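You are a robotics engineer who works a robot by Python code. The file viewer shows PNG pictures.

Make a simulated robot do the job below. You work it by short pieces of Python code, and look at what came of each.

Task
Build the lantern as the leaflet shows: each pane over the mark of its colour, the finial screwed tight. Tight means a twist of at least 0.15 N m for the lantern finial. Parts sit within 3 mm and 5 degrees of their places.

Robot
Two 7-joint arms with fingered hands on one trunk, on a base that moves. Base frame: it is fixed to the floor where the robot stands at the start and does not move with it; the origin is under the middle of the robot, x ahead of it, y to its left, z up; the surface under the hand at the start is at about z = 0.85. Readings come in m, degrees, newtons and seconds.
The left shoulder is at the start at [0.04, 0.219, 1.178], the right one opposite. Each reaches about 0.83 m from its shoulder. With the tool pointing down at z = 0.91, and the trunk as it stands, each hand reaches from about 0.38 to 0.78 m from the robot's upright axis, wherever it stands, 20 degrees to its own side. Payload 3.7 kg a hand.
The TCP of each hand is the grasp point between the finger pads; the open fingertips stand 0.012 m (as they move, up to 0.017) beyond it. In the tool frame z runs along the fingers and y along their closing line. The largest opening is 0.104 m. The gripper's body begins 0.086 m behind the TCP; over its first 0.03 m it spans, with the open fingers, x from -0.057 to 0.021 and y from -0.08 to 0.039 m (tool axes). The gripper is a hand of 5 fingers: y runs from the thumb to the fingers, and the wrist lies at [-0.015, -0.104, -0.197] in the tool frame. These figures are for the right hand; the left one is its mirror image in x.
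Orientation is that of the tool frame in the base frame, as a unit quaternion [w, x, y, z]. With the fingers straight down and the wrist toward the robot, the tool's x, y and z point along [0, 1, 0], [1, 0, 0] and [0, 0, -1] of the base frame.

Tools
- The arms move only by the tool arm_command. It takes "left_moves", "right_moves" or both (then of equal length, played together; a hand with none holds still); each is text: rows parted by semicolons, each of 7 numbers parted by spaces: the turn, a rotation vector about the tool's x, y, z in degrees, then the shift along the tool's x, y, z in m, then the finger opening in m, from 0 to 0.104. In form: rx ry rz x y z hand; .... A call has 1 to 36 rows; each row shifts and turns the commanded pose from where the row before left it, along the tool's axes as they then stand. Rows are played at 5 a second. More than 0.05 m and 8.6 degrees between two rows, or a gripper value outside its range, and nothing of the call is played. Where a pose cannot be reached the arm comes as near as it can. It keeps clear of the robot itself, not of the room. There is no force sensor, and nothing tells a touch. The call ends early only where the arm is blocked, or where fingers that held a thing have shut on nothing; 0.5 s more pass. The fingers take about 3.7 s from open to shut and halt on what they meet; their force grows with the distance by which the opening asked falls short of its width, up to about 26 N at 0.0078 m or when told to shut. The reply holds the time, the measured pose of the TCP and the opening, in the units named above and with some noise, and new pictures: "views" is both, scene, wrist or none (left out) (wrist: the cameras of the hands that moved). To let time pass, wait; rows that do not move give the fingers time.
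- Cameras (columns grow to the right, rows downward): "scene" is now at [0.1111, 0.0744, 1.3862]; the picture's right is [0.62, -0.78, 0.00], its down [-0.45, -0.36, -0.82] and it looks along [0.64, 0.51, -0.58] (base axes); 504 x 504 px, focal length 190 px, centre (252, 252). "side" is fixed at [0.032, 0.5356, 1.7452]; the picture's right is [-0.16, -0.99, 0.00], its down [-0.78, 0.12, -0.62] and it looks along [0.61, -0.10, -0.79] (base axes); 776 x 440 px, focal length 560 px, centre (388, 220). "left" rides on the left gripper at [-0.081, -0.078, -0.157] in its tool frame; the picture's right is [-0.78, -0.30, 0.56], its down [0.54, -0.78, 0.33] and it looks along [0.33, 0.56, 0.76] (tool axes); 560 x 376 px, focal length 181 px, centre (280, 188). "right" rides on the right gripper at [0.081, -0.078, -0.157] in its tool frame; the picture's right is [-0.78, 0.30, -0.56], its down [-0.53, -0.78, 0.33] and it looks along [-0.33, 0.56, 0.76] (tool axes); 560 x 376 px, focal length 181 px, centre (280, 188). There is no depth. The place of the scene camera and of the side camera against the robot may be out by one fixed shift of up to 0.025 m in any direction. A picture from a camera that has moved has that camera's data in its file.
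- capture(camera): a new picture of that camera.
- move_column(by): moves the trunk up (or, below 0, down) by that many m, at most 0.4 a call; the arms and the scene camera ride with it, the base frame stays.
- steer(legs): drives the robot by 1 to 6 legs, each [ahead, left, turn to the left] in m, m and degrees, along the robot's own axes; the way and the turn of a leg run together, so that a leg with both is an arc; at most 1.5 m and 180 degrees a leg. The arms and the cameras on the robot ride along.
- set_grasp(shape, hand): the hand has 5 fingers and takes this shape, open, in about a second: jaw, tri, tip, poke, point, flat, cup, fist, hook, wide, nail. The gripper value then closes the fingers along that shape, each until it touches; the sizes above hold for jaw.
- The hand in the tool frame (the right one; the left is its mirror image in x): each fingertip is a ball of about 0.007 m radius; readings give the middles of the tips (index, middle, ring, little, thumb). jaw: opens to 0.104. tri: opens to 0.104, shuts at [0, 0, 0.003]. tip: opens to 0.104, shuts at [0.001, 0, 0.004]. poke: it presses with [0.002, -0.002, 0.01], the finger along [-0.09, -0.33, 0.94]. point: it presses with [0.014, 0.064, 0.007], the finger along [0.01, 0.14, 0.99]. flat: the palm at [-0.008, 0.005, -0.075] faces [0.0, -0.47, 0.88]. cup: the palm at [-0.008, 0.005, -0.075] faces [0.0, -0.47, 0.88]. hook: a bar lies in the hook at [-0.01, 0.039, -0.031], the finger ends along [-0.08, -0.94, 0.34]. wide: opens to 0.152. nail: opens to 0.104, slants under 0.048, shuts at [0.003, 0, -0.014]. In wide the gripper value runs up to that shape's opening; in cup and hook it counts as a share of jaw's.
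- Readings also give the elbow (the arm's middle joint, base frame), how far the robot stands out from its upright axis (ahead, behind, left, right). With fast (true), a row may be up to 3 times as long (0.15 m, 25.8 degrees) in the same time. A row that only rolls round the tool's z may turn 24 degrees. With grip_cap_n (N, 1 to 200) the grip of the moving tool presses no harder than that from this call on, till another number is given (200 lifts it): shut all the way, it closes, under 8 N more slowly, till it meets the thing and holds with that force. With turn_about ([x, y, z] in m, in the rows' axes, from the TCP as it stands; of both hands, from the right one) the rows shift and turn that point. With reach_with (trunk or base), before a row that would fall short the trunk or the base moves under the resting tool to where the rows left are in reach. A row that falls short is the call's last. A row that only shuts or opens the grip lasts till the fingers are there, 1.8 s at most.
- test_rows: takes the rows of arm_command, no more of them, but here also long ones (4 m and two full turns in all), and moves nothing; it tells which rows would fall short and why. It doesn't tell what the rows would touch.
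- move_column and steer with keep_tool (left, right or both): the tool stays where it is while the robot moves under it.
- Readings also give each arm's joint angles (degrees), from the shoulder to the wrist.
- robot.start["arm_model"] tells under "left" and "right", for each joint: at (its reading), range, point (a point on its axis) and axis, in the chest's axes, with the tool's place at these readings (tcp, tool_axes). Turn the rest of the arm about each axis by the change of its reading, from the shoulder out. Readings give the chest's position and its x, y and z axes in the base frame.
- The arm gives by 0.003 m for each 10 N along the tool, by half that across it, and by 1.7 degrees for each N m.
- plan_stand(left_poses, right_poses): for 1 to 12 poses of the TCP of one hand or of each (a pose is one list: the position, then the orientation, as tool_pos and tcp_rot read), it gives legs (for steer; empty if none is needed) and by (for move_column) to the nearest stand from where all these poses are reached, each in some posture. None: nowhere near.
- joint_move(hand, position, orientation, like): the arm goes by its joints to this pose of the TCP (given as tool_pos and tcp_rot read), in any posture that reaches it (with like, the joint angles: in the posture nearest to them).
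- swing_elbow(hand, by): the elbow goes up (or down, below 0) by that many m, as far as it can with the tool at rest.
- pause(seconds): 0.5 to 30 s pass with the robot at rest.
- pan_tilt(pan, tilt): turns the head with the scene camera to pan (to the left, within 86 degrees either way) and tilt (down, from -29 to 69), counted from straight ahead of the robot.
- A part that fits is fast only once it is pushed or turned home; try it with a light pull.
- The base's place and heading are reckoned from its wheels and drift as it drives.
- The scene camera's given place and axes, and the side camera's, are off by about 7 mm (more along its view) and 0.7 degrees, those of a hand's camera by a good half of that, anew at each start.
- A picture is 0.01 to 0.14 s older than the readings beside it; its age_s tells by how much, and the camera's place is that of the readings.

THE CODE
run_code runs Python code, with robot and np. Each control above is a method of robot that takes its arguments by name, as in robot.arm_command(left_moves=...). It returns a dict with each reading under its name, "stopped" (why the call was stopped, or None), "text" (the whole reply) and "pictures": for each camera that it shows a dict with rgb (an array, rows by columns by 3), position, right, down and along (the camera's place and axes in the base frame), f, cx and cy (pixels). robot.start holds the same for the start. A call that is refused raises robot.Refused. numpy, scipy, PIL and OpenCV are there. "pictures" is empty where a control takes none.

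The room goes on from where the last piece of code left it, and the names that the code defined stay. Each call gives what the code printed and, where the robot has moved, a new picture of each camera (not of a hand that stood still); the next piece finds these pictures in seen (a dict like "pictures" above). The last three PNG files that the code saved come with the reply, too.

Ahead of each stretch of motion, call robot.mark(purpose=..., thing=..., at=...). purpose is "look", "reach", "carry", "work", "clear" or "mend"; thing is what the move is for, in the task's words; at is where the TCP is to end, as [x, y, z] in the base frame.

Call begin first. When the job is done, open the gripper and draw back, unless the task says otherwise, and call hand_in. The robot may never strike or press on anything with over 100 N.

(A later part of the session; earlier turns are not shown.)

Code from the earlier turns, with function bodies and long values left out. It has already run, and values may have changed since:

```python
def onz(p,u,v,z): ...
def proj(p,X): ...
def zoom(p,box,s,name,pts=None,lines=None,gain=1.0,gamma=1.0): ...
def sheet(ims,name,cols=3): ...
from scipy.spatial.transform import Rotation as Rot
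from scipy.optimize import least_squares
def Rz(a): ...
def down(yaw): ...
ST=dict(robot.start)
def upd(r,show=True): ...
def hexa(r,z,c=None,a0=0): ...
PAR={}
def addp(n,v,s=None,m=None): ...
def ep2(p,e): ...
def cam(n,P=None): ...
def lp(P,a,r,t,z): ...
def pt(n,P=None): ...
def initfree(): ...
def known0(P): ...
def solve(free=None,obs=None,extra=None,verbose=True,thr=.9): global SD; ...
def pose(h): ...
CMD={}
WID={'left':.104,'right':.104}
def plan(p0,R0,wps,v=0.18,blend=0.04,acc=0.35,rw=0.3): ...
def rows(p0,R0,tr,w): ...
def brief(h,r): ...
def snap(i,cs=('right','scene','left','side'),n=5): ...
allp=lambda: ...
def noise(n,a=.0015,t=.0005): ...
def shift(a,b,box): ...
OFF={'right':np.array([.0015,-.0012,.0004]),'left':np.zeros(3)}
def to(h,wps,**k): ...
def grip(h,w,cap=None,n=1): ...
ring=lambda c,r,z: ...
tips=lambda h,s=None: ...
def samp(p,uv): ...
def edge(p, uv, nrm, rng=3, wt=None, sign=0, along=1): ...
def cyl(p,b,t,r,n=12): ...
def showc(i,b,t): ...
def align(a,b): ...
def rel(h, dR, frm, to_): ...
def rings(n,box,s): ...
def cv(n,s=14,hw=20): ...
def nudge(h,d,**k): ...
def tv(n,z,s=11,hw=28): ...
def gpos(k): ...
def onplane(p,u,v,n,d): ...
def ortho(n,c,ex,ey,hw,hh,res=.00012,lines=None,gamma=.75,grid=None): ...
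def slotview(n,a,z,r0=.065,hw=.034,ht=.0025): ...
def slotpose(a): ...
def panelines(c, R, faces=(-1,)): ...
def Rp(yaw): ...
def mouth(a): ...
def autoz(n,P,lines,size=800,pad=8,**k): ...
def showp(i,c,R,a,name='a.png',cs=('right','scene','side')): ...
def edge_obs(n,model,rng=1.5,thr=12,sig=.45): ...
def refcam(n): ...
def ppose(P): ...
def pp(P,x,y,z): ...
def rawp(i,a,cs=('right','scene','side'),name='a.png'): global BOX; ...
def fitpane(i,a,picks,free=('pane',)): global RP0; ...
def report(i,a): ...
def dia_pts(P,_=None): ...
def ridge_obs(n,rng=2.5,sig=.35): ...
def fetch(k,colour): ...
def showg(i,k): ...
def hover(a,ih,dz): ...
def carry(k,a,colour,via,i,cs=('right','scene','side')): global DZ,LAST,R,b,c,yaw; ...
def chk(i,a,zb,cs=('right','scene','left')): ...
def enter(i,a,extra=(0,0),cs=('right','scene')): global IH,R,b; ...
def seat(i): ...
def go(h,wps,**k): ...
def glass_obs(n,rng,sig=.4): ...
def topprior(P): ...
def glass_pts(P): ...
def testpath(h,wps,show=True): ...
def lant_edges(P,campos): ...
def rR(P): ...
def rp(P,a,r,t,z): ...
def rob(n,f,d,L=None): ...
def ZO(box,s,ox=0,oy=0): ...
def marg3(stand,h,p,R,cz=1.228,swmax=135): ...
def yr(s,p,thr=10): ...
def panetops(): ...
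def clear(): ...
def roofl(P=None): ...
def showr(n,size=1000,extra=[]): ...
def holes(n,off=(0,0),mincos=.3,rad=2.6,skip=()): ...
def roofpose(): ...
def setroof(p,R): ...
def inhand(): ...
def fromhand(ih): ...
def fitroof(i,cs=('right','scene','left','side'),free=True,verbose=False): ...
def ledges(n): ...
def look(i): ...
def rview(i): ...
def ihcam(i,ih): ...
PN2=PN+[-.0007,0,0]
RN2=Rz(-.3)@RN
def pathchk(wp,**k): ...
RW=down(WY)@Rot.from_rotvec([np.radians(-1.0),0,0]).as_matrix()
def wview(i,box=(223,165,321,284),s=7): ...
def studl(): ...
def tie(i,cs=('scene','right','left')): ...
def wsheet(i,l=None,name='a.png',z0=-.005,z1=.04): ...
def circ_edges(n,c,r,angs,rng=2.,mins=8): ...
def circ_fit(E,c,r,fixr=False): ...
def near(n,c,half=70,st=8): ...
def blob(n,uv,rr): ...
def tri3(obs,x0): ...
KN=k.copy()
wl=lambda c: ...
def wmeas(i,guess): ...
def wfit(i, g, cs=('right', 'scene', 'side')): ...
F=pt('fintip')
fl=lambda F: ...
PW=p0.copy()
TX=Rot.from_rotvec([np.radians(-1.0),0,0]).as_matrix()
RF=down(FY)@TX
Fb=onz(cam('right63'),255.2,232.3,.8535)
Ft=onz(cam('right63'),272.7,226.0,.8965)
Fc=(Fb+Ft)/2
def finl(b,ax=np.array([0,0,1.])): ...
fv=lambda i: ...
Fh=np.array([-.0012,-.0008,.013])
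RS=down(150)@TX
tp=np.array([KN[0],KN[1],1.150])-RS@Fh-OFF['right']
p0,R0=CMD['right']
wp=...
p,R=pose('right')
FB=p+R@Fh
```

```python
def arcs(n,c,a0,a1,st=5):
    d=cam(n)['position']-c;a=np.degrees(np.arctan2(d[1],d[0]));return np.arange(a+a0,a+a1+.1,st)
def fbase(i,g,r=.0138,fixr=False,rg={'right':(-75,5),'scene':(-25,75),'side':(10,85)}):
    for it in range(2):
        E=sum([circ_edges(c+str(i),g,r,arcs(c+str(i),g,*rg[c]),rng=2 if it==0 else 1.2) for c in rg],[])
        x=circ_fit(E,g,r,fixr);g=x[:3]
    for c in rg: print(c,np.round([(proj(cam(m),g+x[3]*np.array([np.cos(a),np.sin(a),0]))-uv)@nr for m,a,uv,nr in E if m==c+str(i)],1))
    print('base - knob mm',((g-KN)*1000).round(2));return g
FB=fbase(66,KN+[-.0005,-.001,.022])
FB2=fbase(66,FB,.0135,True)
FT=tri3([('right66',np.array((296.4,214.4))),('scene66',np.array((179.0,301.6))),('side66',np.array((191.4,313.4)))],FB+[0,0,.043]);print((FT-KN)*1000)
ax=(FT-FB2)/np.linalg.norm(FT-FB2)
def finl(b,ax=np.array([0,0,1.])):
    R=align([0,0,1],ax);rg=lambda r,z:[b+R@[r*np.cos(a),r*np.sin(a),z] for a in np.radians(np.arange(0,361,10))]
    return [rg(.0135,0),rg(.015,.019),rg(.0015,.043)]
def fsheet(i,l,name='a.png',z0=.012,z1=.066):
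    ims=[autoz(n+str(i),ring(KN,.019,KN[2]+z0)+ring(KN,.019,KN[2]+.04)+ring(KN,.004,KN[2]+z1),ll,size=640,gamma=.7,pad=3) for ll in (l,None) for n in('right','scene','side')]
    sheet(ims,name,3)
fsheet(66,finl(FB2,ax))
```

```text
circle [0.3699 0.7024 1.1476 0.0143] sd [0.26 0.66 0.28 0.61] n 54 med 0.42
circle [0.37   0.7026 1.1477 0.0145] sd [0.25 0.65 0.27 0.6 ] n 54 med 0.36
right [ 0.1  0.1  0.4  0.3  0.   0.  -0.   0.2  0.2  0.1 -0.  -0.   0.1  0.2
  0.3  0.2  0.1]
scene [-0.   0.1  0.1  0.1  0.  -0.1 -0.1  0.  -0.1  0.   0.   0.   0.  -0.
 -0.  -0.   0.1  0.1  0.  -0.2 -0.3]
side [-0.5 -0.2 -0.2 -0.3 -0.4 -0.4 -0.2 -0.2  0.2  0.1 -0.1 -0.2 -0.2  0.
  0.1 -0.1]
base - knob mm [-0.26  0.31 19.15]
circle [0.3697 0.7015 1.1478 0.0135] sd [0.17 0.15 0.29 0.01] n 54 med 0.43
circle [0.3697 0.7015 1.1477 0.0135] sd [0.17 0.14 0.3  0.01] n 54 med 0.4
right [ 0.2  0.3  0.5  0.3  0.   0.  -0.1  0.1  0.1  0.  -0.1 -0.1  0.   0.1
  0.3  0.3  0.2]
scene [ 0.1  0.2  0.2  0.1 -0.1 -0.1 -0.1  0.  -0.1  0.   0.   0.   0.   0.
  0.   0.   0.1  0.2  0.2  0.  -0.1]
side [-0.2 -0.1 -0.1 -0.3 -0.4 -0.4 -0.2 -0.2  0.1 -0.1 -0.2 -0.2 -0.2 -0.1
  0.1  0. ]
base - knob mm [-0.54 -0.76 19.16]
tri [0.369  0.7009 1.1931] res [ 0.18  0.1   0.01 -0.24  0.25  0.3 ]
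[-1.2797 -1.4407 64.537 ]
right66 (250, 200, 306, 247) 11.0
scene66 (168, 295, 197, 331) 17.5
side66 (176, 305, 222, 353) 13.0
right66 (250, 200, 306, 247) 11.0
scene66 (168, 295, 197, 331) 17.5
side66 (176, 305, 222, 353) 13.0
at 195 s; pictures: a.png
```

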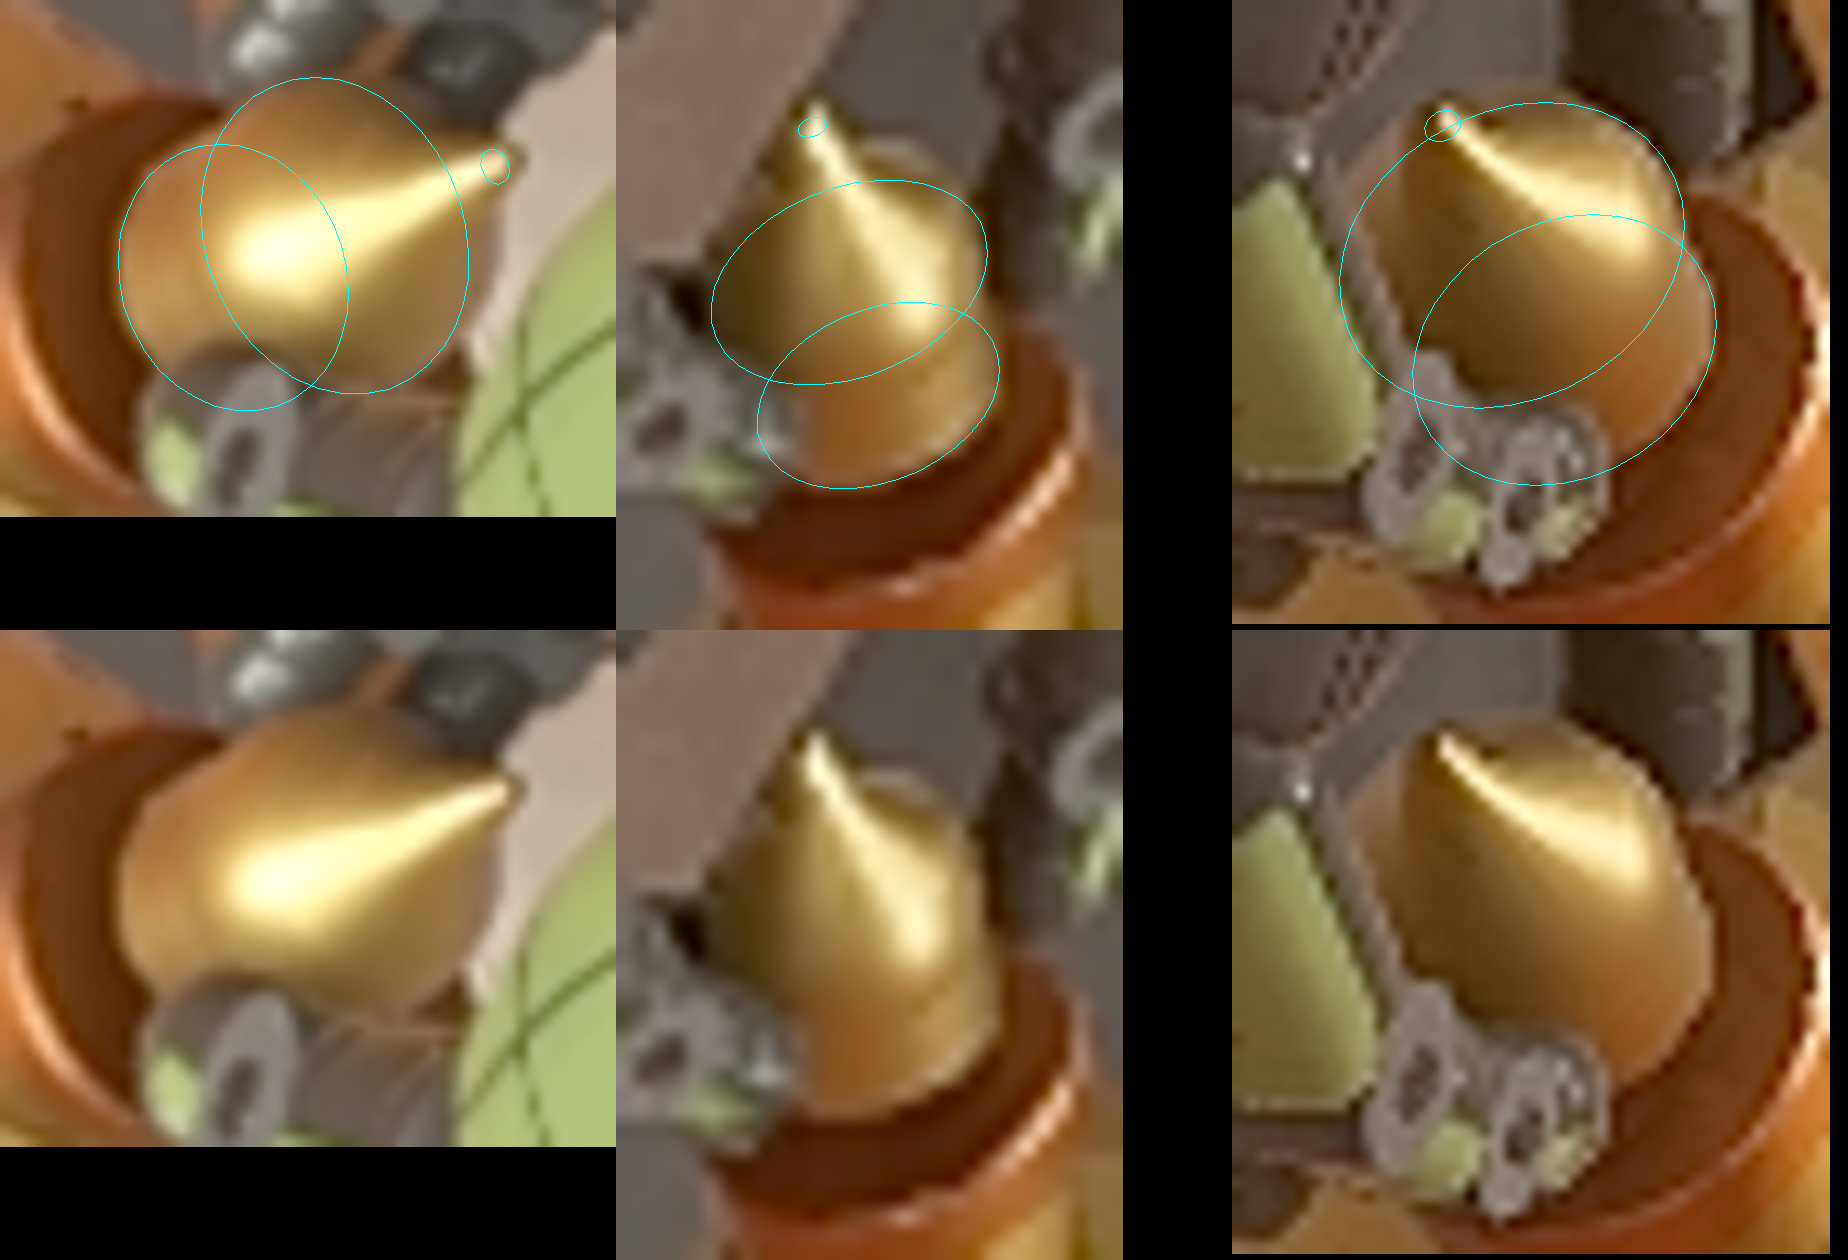

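```python
def camT(n):
    p=cam(n);return np.array(p['position']),np.stack([p['right'],p['down'],p['along']],1)
FB=(FB2*2+FB)/3
t,Rc=camT('right66');FBc=Rc.T@(FB-t);FTc=Rc.T@(FT-t)
CM={52:(PN2+[0,0,-.001],RN2),62:(PW,RW),66:CMD['right']}
Fh=CM[66][1].T@(FB-CM[66][0]);print('commanded-frame base',Fh)
for i,(p,R) in CM.items():
    t,Rc=camT('right%d'%i);print(i,((t+Rc@FBc)-(p+R@Fh))*1000)
ax=(FT-FB)/np.linalg.norm(FT-FB);dR=Rot.from_rotvec(Rot.from_matrix(align(ax,[0,0,1])).as_rotvec()*.6).as_matrix()
p1,R1=rel('right',dR,FB,KN+[0,0,.018]);p2=p1+[0,0,-.004]
go('right',[(p1,R1),(p2,R1)],v=.012,blend=.001)
def fmeas(i,rg=None,show=True):
    look(i);tie(i,('scene','right'));CM[i]=CMD.get('right')
    t,Rc=camT('right%d'%i);g=t+Rc@FBc;gt=t+Rc@FTc;print('by hand cam (if unmoved in hand): base',((g-KN)*1000).round(2),'tip',((gt-KN)*1000).round(2))
    b=fbase(i,g,.0137,True,**({'rg':rg} if rg else {}))
    if show: fsheet(i,finl(b),z0=.008,z1=.062)
    print('roof shift',shift('side57','side%d'%i,(170,385,272,425)));return b
FB=fmeas(67)
```

```text
commanded-frame base [-0.0019  0.0015  0.0153]
52 [-2.3589 -0.7928  1.9914]
62 [-1.8031  0.3724  1.5922]
66 [ 0. -0.  0.]
right t 196.1 stop None p [0.3704 0.7005 1.1595] ypr [149.89  -0.93   0.92] w 0.0208 q [105.0, 32.5, -88.0, 91.4, 128.5, -71.1, -42.0] el [0.5517, 0.3866, 1.3046] chest [0.0682, 0.392, 1.2278]
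   err mm [-0.6  0.5  1.6] deg [-0.05 -0.23 -0.09]
scene 20 [ 0.0016  0.0038 -0.0001  0.0002 -0.      0.0016]
right 23 [ 0.0001 -0.0001 -0.0004 -0.0006  0.0003  0.0016]
by hand cam (if unmoved in hand): base [-0.38 -0.14 14.17] tip [-0.97 -0.43 59.57]
circle [0.3702 0.7026 1.143  0.0137] sd [0.16 0.15 0.29 0.01] n 54 med 0.4
circle [0.3703 0.7026 1.1431 0.0137] sd [0.16 0.16 0.3  0.01] n 54 med 0.44
right [ 0.1  0.2  0.3  0.3  0.2 -0.   0.1 -0.   0.1  0.4  0.4  0.3 -0.  -0.
  0.2  0.4  0.5]
scene [-0.2 -0.1  0.   0.1  0.1  0.  -0.1  0.   0.   0.  -0.  -0.  -0.  -0.
 -0.  -0.   0.1  0.1 -0.  -0.1 -0.1]
side [-0.2 -0.1 -0.1 -0.3 -0.3 -0.3 -0.3 -0.1 -0.  -0.2 -0.3 -0.4 -0.4 -0.2
  0.   0.2]
base - knob mm [ 0.04  0.27 14.52]
right67 (251, 199, 306, 247) 11.5
scene67 (167, 297, 197, 332) 18.0
side67 (176, 305, 223, 354) 13.0
right67 (251, 199, 306, 247) 11.5
scene67 (167, 297, 197, 332) 18.0
side67 (176, 305, 223, 354) 13.0
roof shift (array([-0.2023,  0.1787], dtype=float32), 0.987)
at 196 s; pictures: scene, right, side, a.png
```

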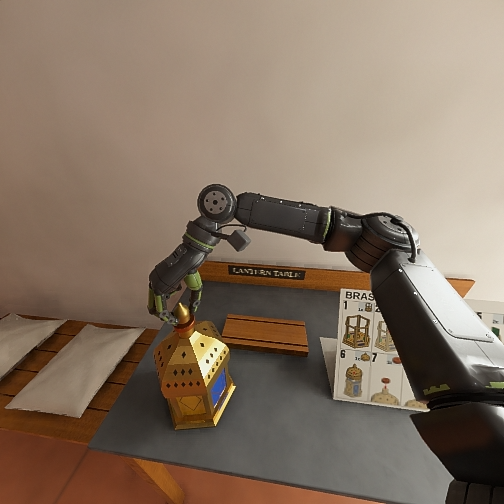

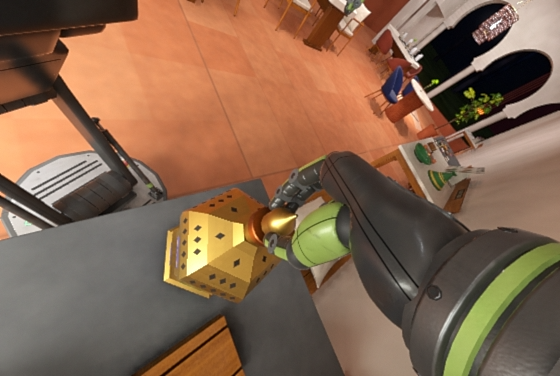

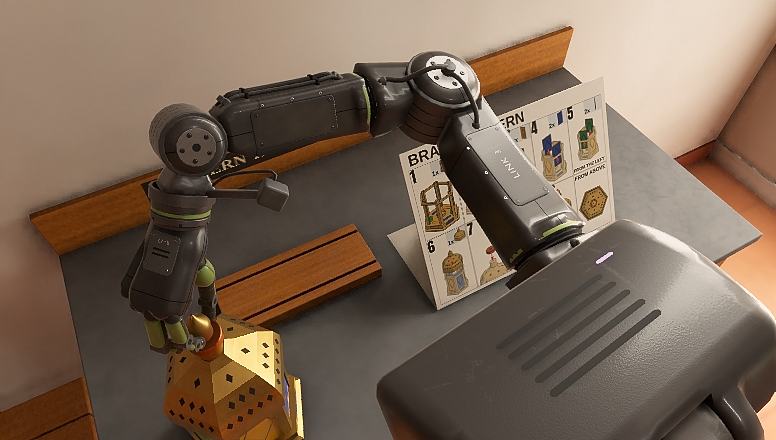

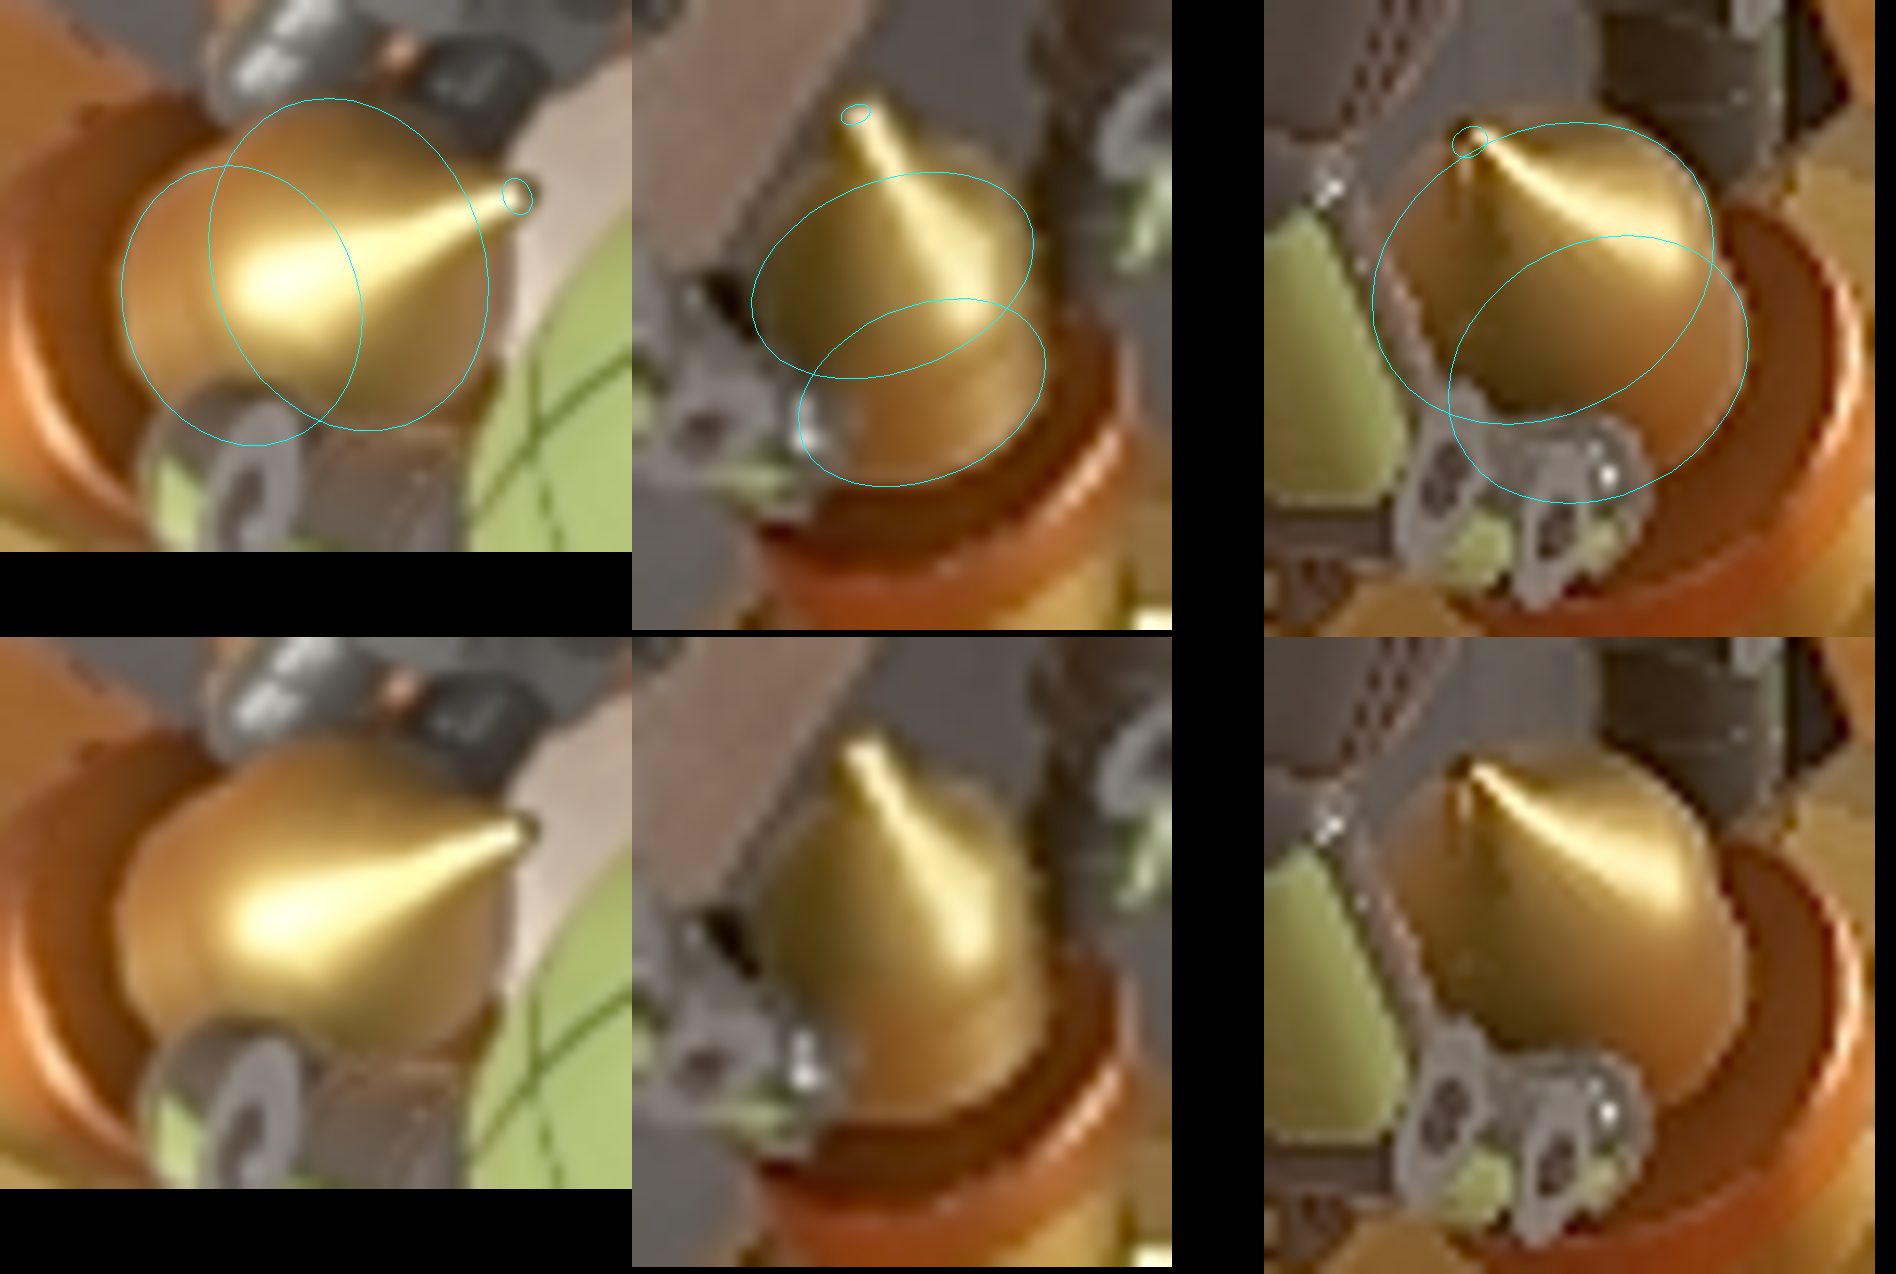

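```python
for i in (63,66,67): print(i,shift('side57','side%d'%i,(170,385,272,425)))
PV=np.array([-.0012,-.0005,.008])
def turnpath(ang,dz=0,pre=0,step=8.4,ramp=(.4,.75),p0=None,R0=None,dxy=(0,0),Rend=None):
    if p0 is None: p0,R0=CMD['right']
    c=p0+R0@PV;n=max(0,int(np.ceil(abs(ang)/step-2*sum(ramp))));w=np.r_[ramp,np.ones(n),ramp[::-1]];f=np.cumsum(w)/w.sum();tr=[]
    for k,s in enumerate(f):
        R=Rz(ang*s)@R0;tr.append((c+[dxy[0]*s,dxy[1]*s,dz*s+pre*min(1,(k+1)/2)]-R@PV,R))
    return tr
for a in (-150,-170,-190,-210,40,55,70):
    tr=turnpath(a,-.001,-.0015);p0,R0=CMD['right']
    print(a,len(tr),robot.test_rows(right_moves=rows(p0,R0,tr,0))['text'].split('\nright fingertips')[0])
print(ST["right joints allow a turn about the tool's z of"])
```

```text
63 (array([0.0015, 0.0137], dtype=float32), 1.0)
66 (array([ 0.011 , -0.0243], dtype=float32), 0.998)
67 (array([-0.2023,  0.1787], dtype=float32), 0.987)
-150 20 every row is in reach
-170 22 every row is in reach
-190 25 every row is in reach
-210 27 every row is in reach
40 7 every row is in reach
55 9 every row is in reach
70 11 every row is in reach
[230.0, -120.0]
at 196 s; pictures: scene, side
```

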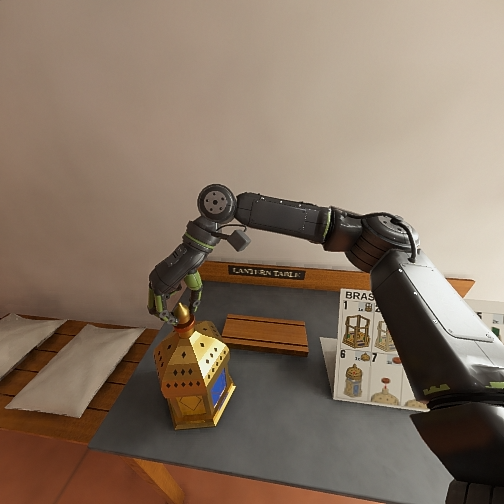

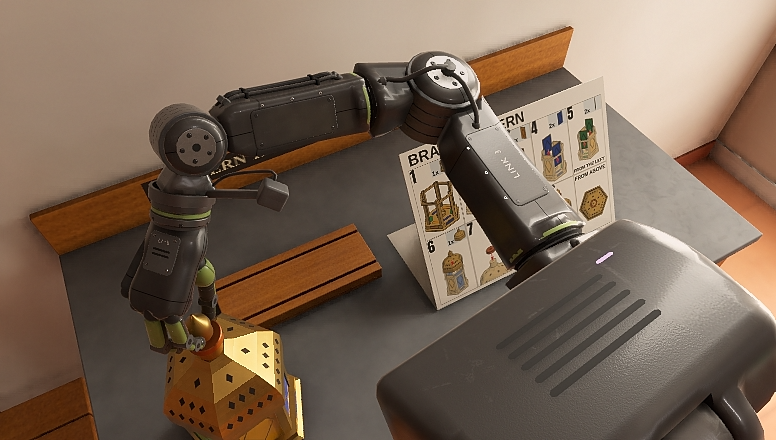

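```python
def play(tr,w=None,**kw):
    p0,R0=CMD['right'];w=WID['right'] if w is None else w;txt=rows(p0,R0,tr,w)
    t=robot.test_rows(right_moves=txt);assert 'every row is in reach' in t['text'],t['text']
    r=upd(robot.arm_command(right_moves=txt,**kw),False);CMD['right']=tr[-1];WID['right']=w(len(tr)-1,len(tr)) if callable(w) else w;brief('right',r)
    if r['stopped']: print(r['text']);CMD.pop('right')
    return r
setroof(*roofpose());ROOF1=PAR['roof'].copy();KNr=rR(PAR).T@(KN-PAR['roof'][:3]);KN0=KN.copy();print(KNr)
C67=CMD['right']
robot.mark(purpose='work',thing='finial',at=[float(KN[0]),float(KN[1]),1.154])
play(turnpath(-150,-.001,-.0012))
def state(i):
    global KN
    look(i);CM[i]=CMD.get('right');fitroof(i);KN=PAR['roof'][:3]+rR(PAR)@KNr;print('knob moved',((KN-KN0)*1000).round(2))
    t,Rc=camT('right%d'%i);g=t+Rc@FBc;gt=t+Rc@FTc;print('by hand cam (if unmoved in hand): base',((g-KN)*1000).round(2),'tip',((gt-KN)*1000).round(2))
    for nm,a,b in(('roof','side57',(170,385,272,425)),('frame','side13',(288,415,310,440))):
        try: print(nm,'shift',shift(a,'side%d'%i,b))
        except Exception: print(nm,'hidden')
    return g
g=state(68);fsheet(68,finl(g),z0=.004,z1=.062)
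```

```text
[ 0.0003 -0.0001  0.1252]
right t 200.3 stop None p [0.3712 0.7038 1.1574] ypr [-0.02 -1.38  1.38] w 0.022 q [136.3, 4.2, -116.2, 100.8, 104.4, -90.4, 131.9] el [0.4081, 0.4481, 1.4539] chest [0.0649, 0.3937, 1.2289]
   err mm [-1.   2.   1.7] deg [ 0.38 -0.22  0.01]
roof [  0.3714   0.7024   1.0034 118.3161   0.0542  -0.039 ] sd [0.0002 0.0002 0.0005 0.0786 0.1537 0.1555] {'right': 23, 'scene': 20, 'left': 17, 'side': 27}
right [-0.0003  0.0001 -0.0007  0.      0.0005  0.0002]
scene [ 0.0019  0.0029 -0.0004  0.0003 -0.0001  0.0012]
left [-0.0054  0.0003  0.     -0.0004  0.0007 -0.0001]
side [-0.      0.0002 -0.0004  0.     -0.0001 -0.0002]
knob moved [ 1.01  0.29 -0.02]
by hand cam (if unmoved in hand): base [ 0.74 -0.23 13.08] tip [ 0.72  0.04 58.49]
roof shift (array([-0.2335, -0.6993], dtype=float32), 0.982)
frame shift (array([ 0.0186, -0.1255], dtype=float32), 0.995)
right68 (249, 198, 306, 248) 11.0
scene68 (169, 296, 198, 333) 17.0
side68 (176, 304, 224, 355) 12.5
right68 (249, 198, 306, 248) 11.0
scene68 (169, 296, 198, 333) 17.0
side68 (176, 304, 224, 355) 12.5
at 200 s; pictures: scene, right, side, a.png
```

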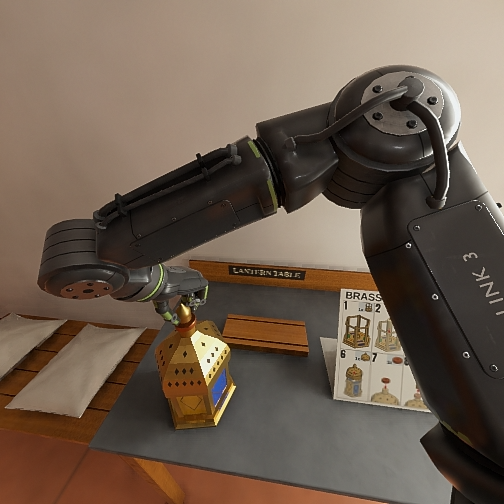

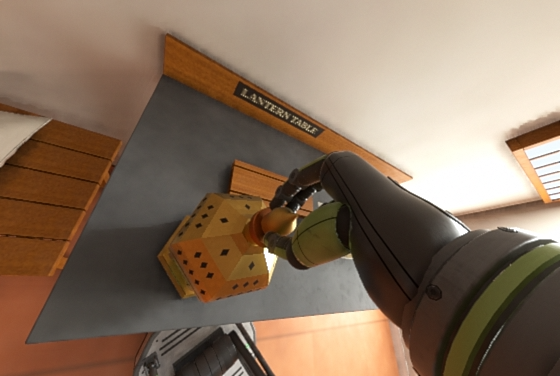

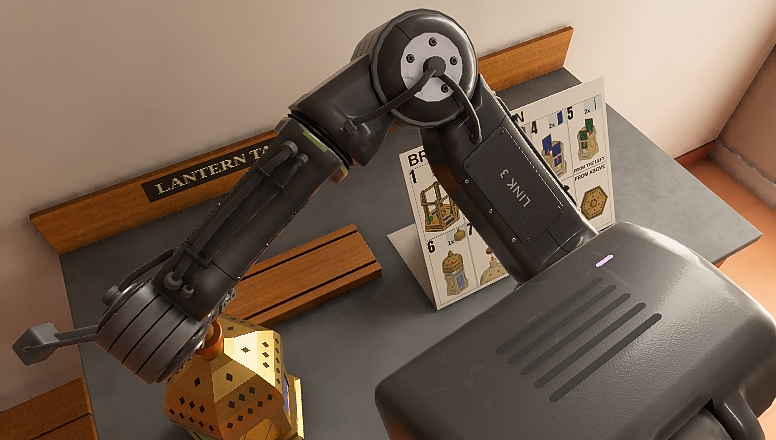

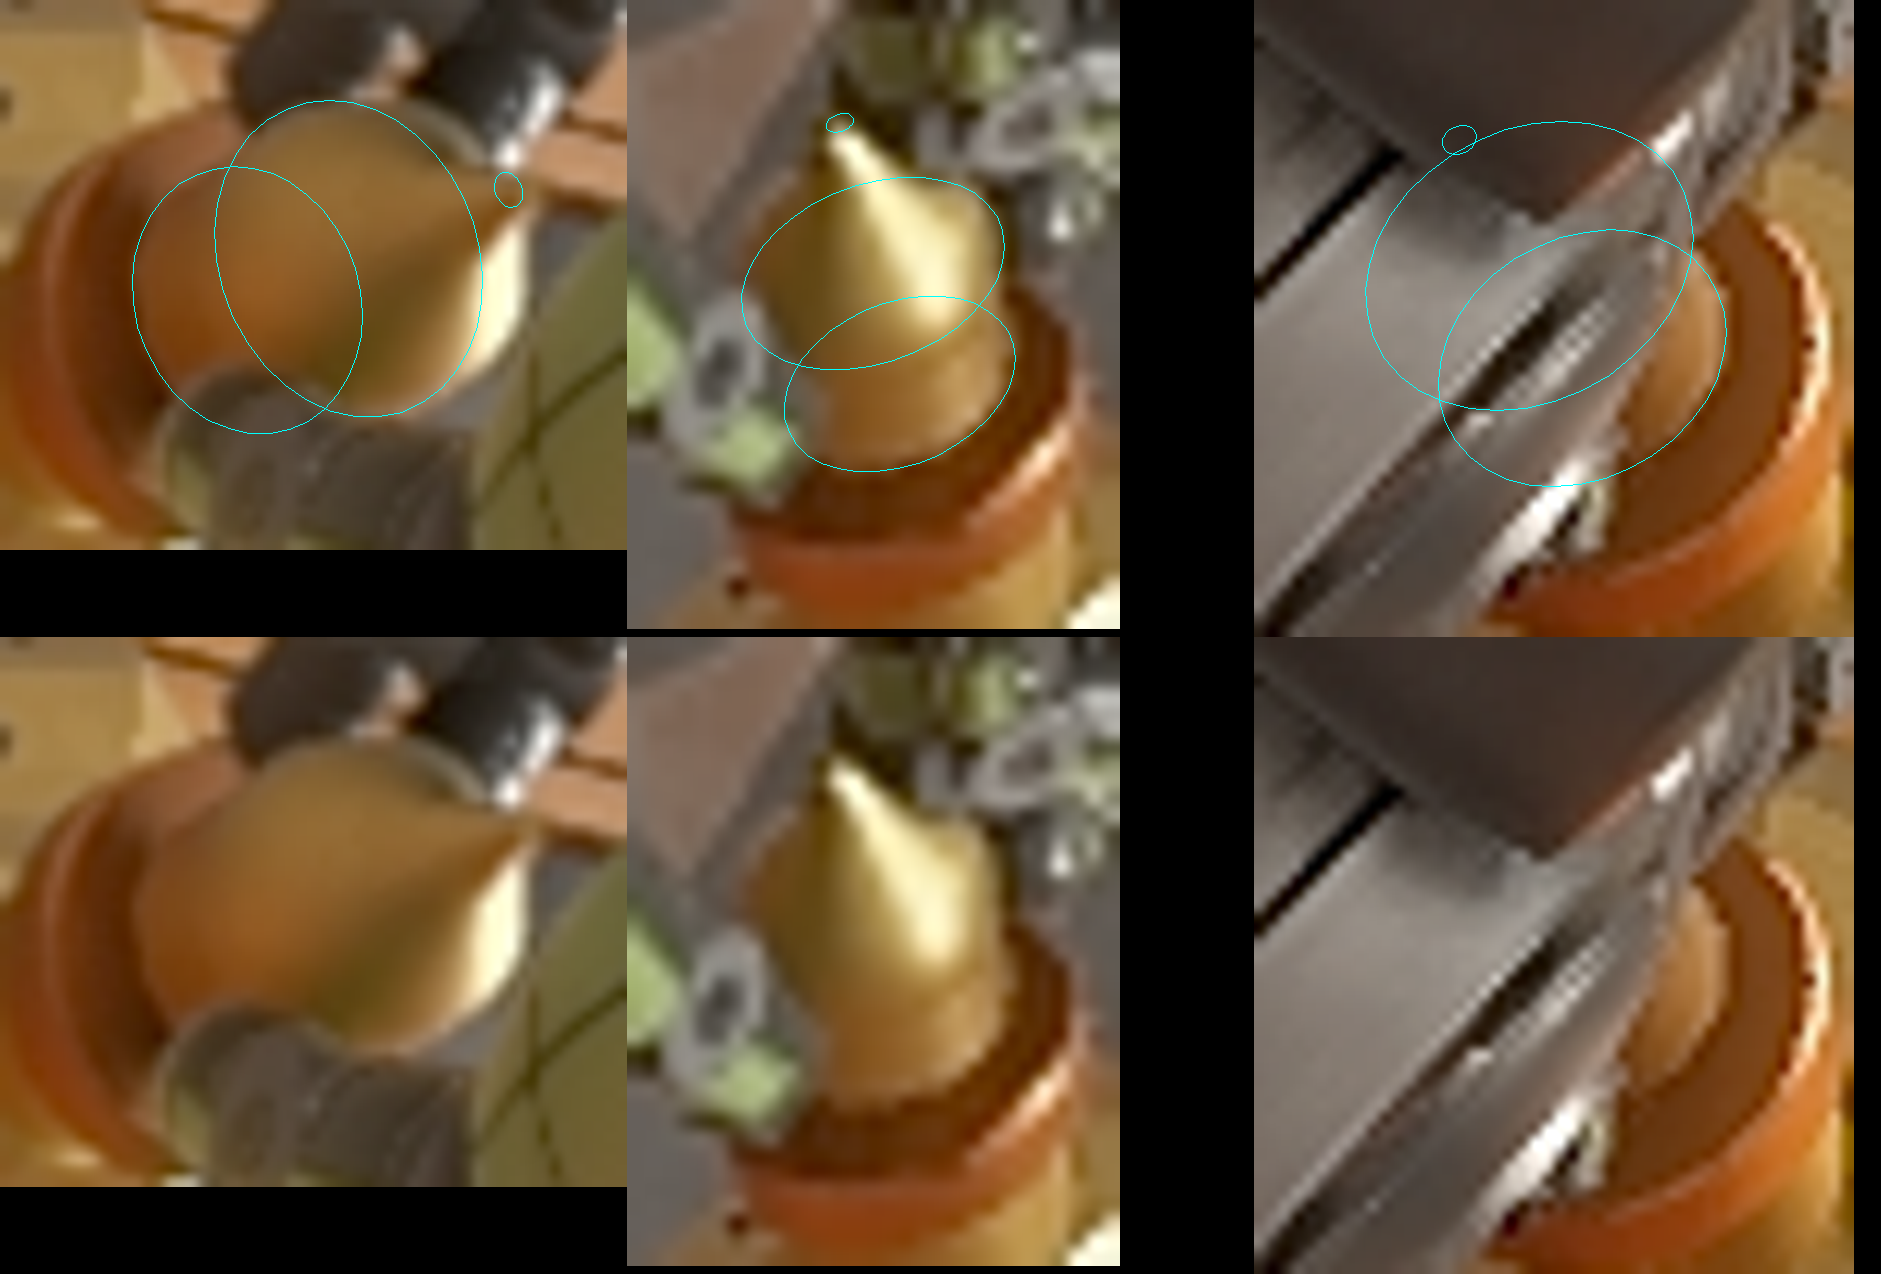

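```python
def fz(i,kn,z,rg):
    out={}
    for c in rg:
        g=kn+[0,0,z];n=c+str(i);p=cam(n)
        for it in range(2):
            E=circ_edges(n,g,.0137,arcs(n,g,*rg[c],4),rng=1.5 if it==0 else 1.,mins=5)
            s=least_squares(lambda z:[(proj(p,np.r_[g[:2],z]+.0137*np.array([np.cos(a),np.sin(a),0]))-uv)@nr/.25 for n,a,uv,nr in E],[g[2]],loss='soft_l1',x_scale='jac');g=np.r_[g[:2],s.x]
        out[c]=round((g[2]-kn[2])*1000,2)
    print(i,'base height over knob',out);return out
rg={'right':(-60,5),'scene':(-20,45)}
fz(67,KN0,.0144,rg);fz(68,KN,.0135,rg)
fbase(68,g,.0137,True,{'right':(-70,5),'scene':(-25,75),'side':(30,85)})
print(shift('scene67','scene68',(178,303,190,319)),shift('scene67','scene68',(165,350,215,395)))
sheet([zoom(cam('scene%d'%i),(168,296,200,342),20,None,gamma=.7) for i in (66,67,68)],'a.png',3)
```

```text
67 base height over knob {'right': np.float64(14.63), 'scene': np.float64(14.79)}
68 base height over knob {'right': np.float64(15.05), 'scene': np.float64(14.32)}
circle [0.3716 0.7024 1.143  0.0137] sd [0.22 0.07 0.19 0.01] n 49 med 0.4
circle [0.3716 0.7024 1.143  0.0137] sd [0.22 0.07 0.19 0.01] n 49 med 0.41
right [-0.1 -0.1  0.9  0.1 -0.1 -0.  -0.   0.3  0.3  0.2 -0.  -0.3 -0.3 -0.
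  0.1 -0. ]
scene [-0.  -0.1 -0.1 -0.1 -0.1 -0.1  0.1  0.2  0.2  0.1  0.1  0.1 -0.  -0.
 -0.  -0.  -0.1 -0.3 -0.4 -0.5 -0.5]
side [-0.1 -0.1  0.1  0.1 -0.   0.1  0.  -0.1  0.   0.2  0.5  0.2]
base - knob mm [ 0.39 -0.21 14.42]
(array([ 1.53  , -0.5225], dtype=float32), 0.974) (array([ 1.1256, -0.6947], dtype=float32), 0.995)
at 200 s; pictures: a.png
```

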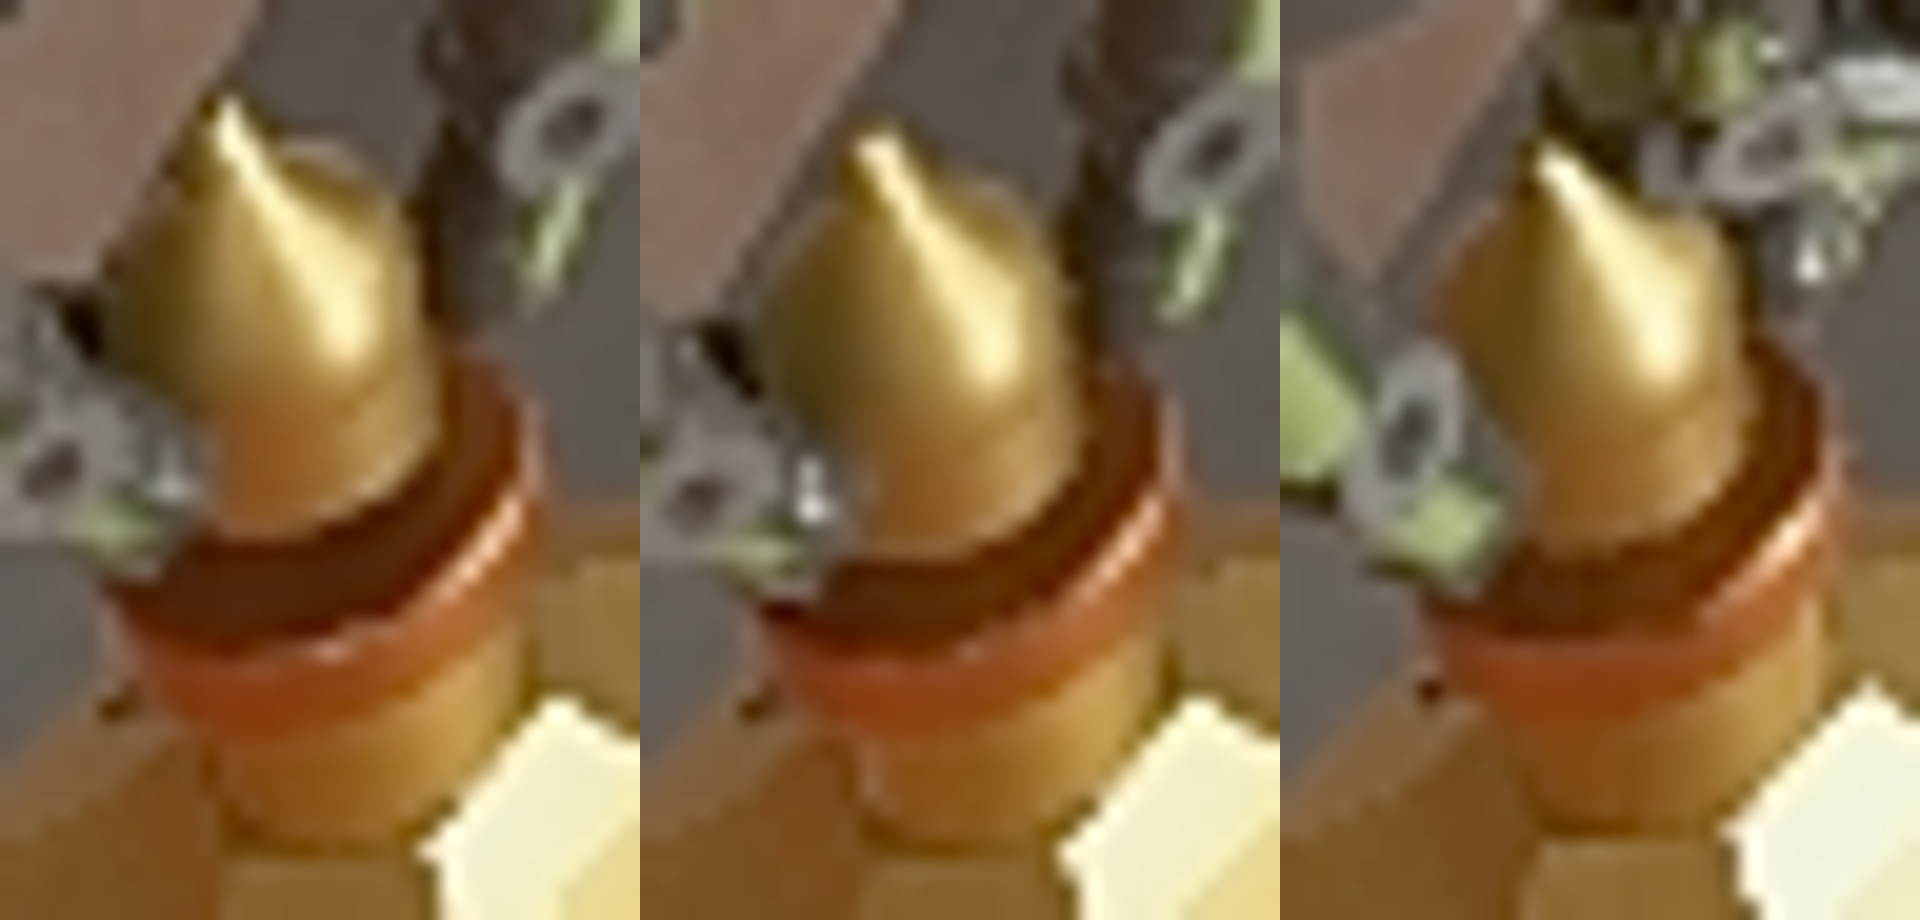

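```python
grip('right',.040)
g=state(69)
fz(69,KN,.014,rg)
print(shift('scene68','scene69',(178,303,190,319)),shift('scene68','scene69',(165,350,215,395)))
fsheet(69,finl(KN+[0,0,.014]),z0=.004,z1=.062)
```

```text
right t 201.6 stop None p [0.371  0.7023 1.1544] ypr [-0.01 -1.22  1.05] w 0.0409 q [136.2, 4.0, -116.3, 100.7, 104.7, -90.5, 131.8] el [0.4101, 0.4478, 1.4529] chest [0.0655, 0.3944, 1.2289]
   err mm [-1.2  0.5 -1.3] deg [ 0.06 -0.06  0.01]
   tips [[0.0098, 0.0266, 0.0034], [-0.009, 0.0265, 0.004], [-0.0246, -0.0063, -0.0586], [-0.0368, -0.0071, -0.0625], [0.0, -0.0284, 0.0022]]
roof [  0.3713   0.7023   1.0036 118.3276   0.001   -0.0589] sd [0.0002 0.0002 0.0005 0.0781 0.1552 0.1579] {'right': 22, 'scene': 20, 'left': 17, 'side': 27}
right [-0.0006 -0.0007 -0.0001 -0.0003  0.0004 -0.0001]
scene [ 0.0017  0.0033  0.0002  0.0002 -0.0001  0.0013]
left [-0.0039  0.0011  0.0007 -0.      0.0006 -0.0001]
side [-0.      0.0002 -0.0004  0.     -0.0001 -0.0002]
knob moved [0.89 0.33 0.19]
by hand cam (if unmoved in hand): base [ 0.4  -2.04 10.93] tip [ 0.52 -1.48 56.33]
roof shift (array([-0.2541, -0.722 ], dtype=float32), 0.977)
frame shift (array([-0.0037, -0.1907], dtype=float32), 0.995)
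69 base height over knob {'right': np.float64(15.14), 'scene': np.float64(14.03)}
(array([-0.4856,  0.5563], dtype=float32), 0.976) (array([-0.5006,  0.2101], dtype=float32), 0.994)
right69 (248, 197, 306, 247) 11.0
scene69 (168, 296, 198, 333) 17.0
side69 (176, 304, 223, 355) 12.5
right69 (248, 197, 306, 247) 11.0
scene69 (168, 296, 198, 333) 17.0
side69 (176, 304, 223, 355) 12.5
at 202 s; pictures: scene, right, side, a.png
```

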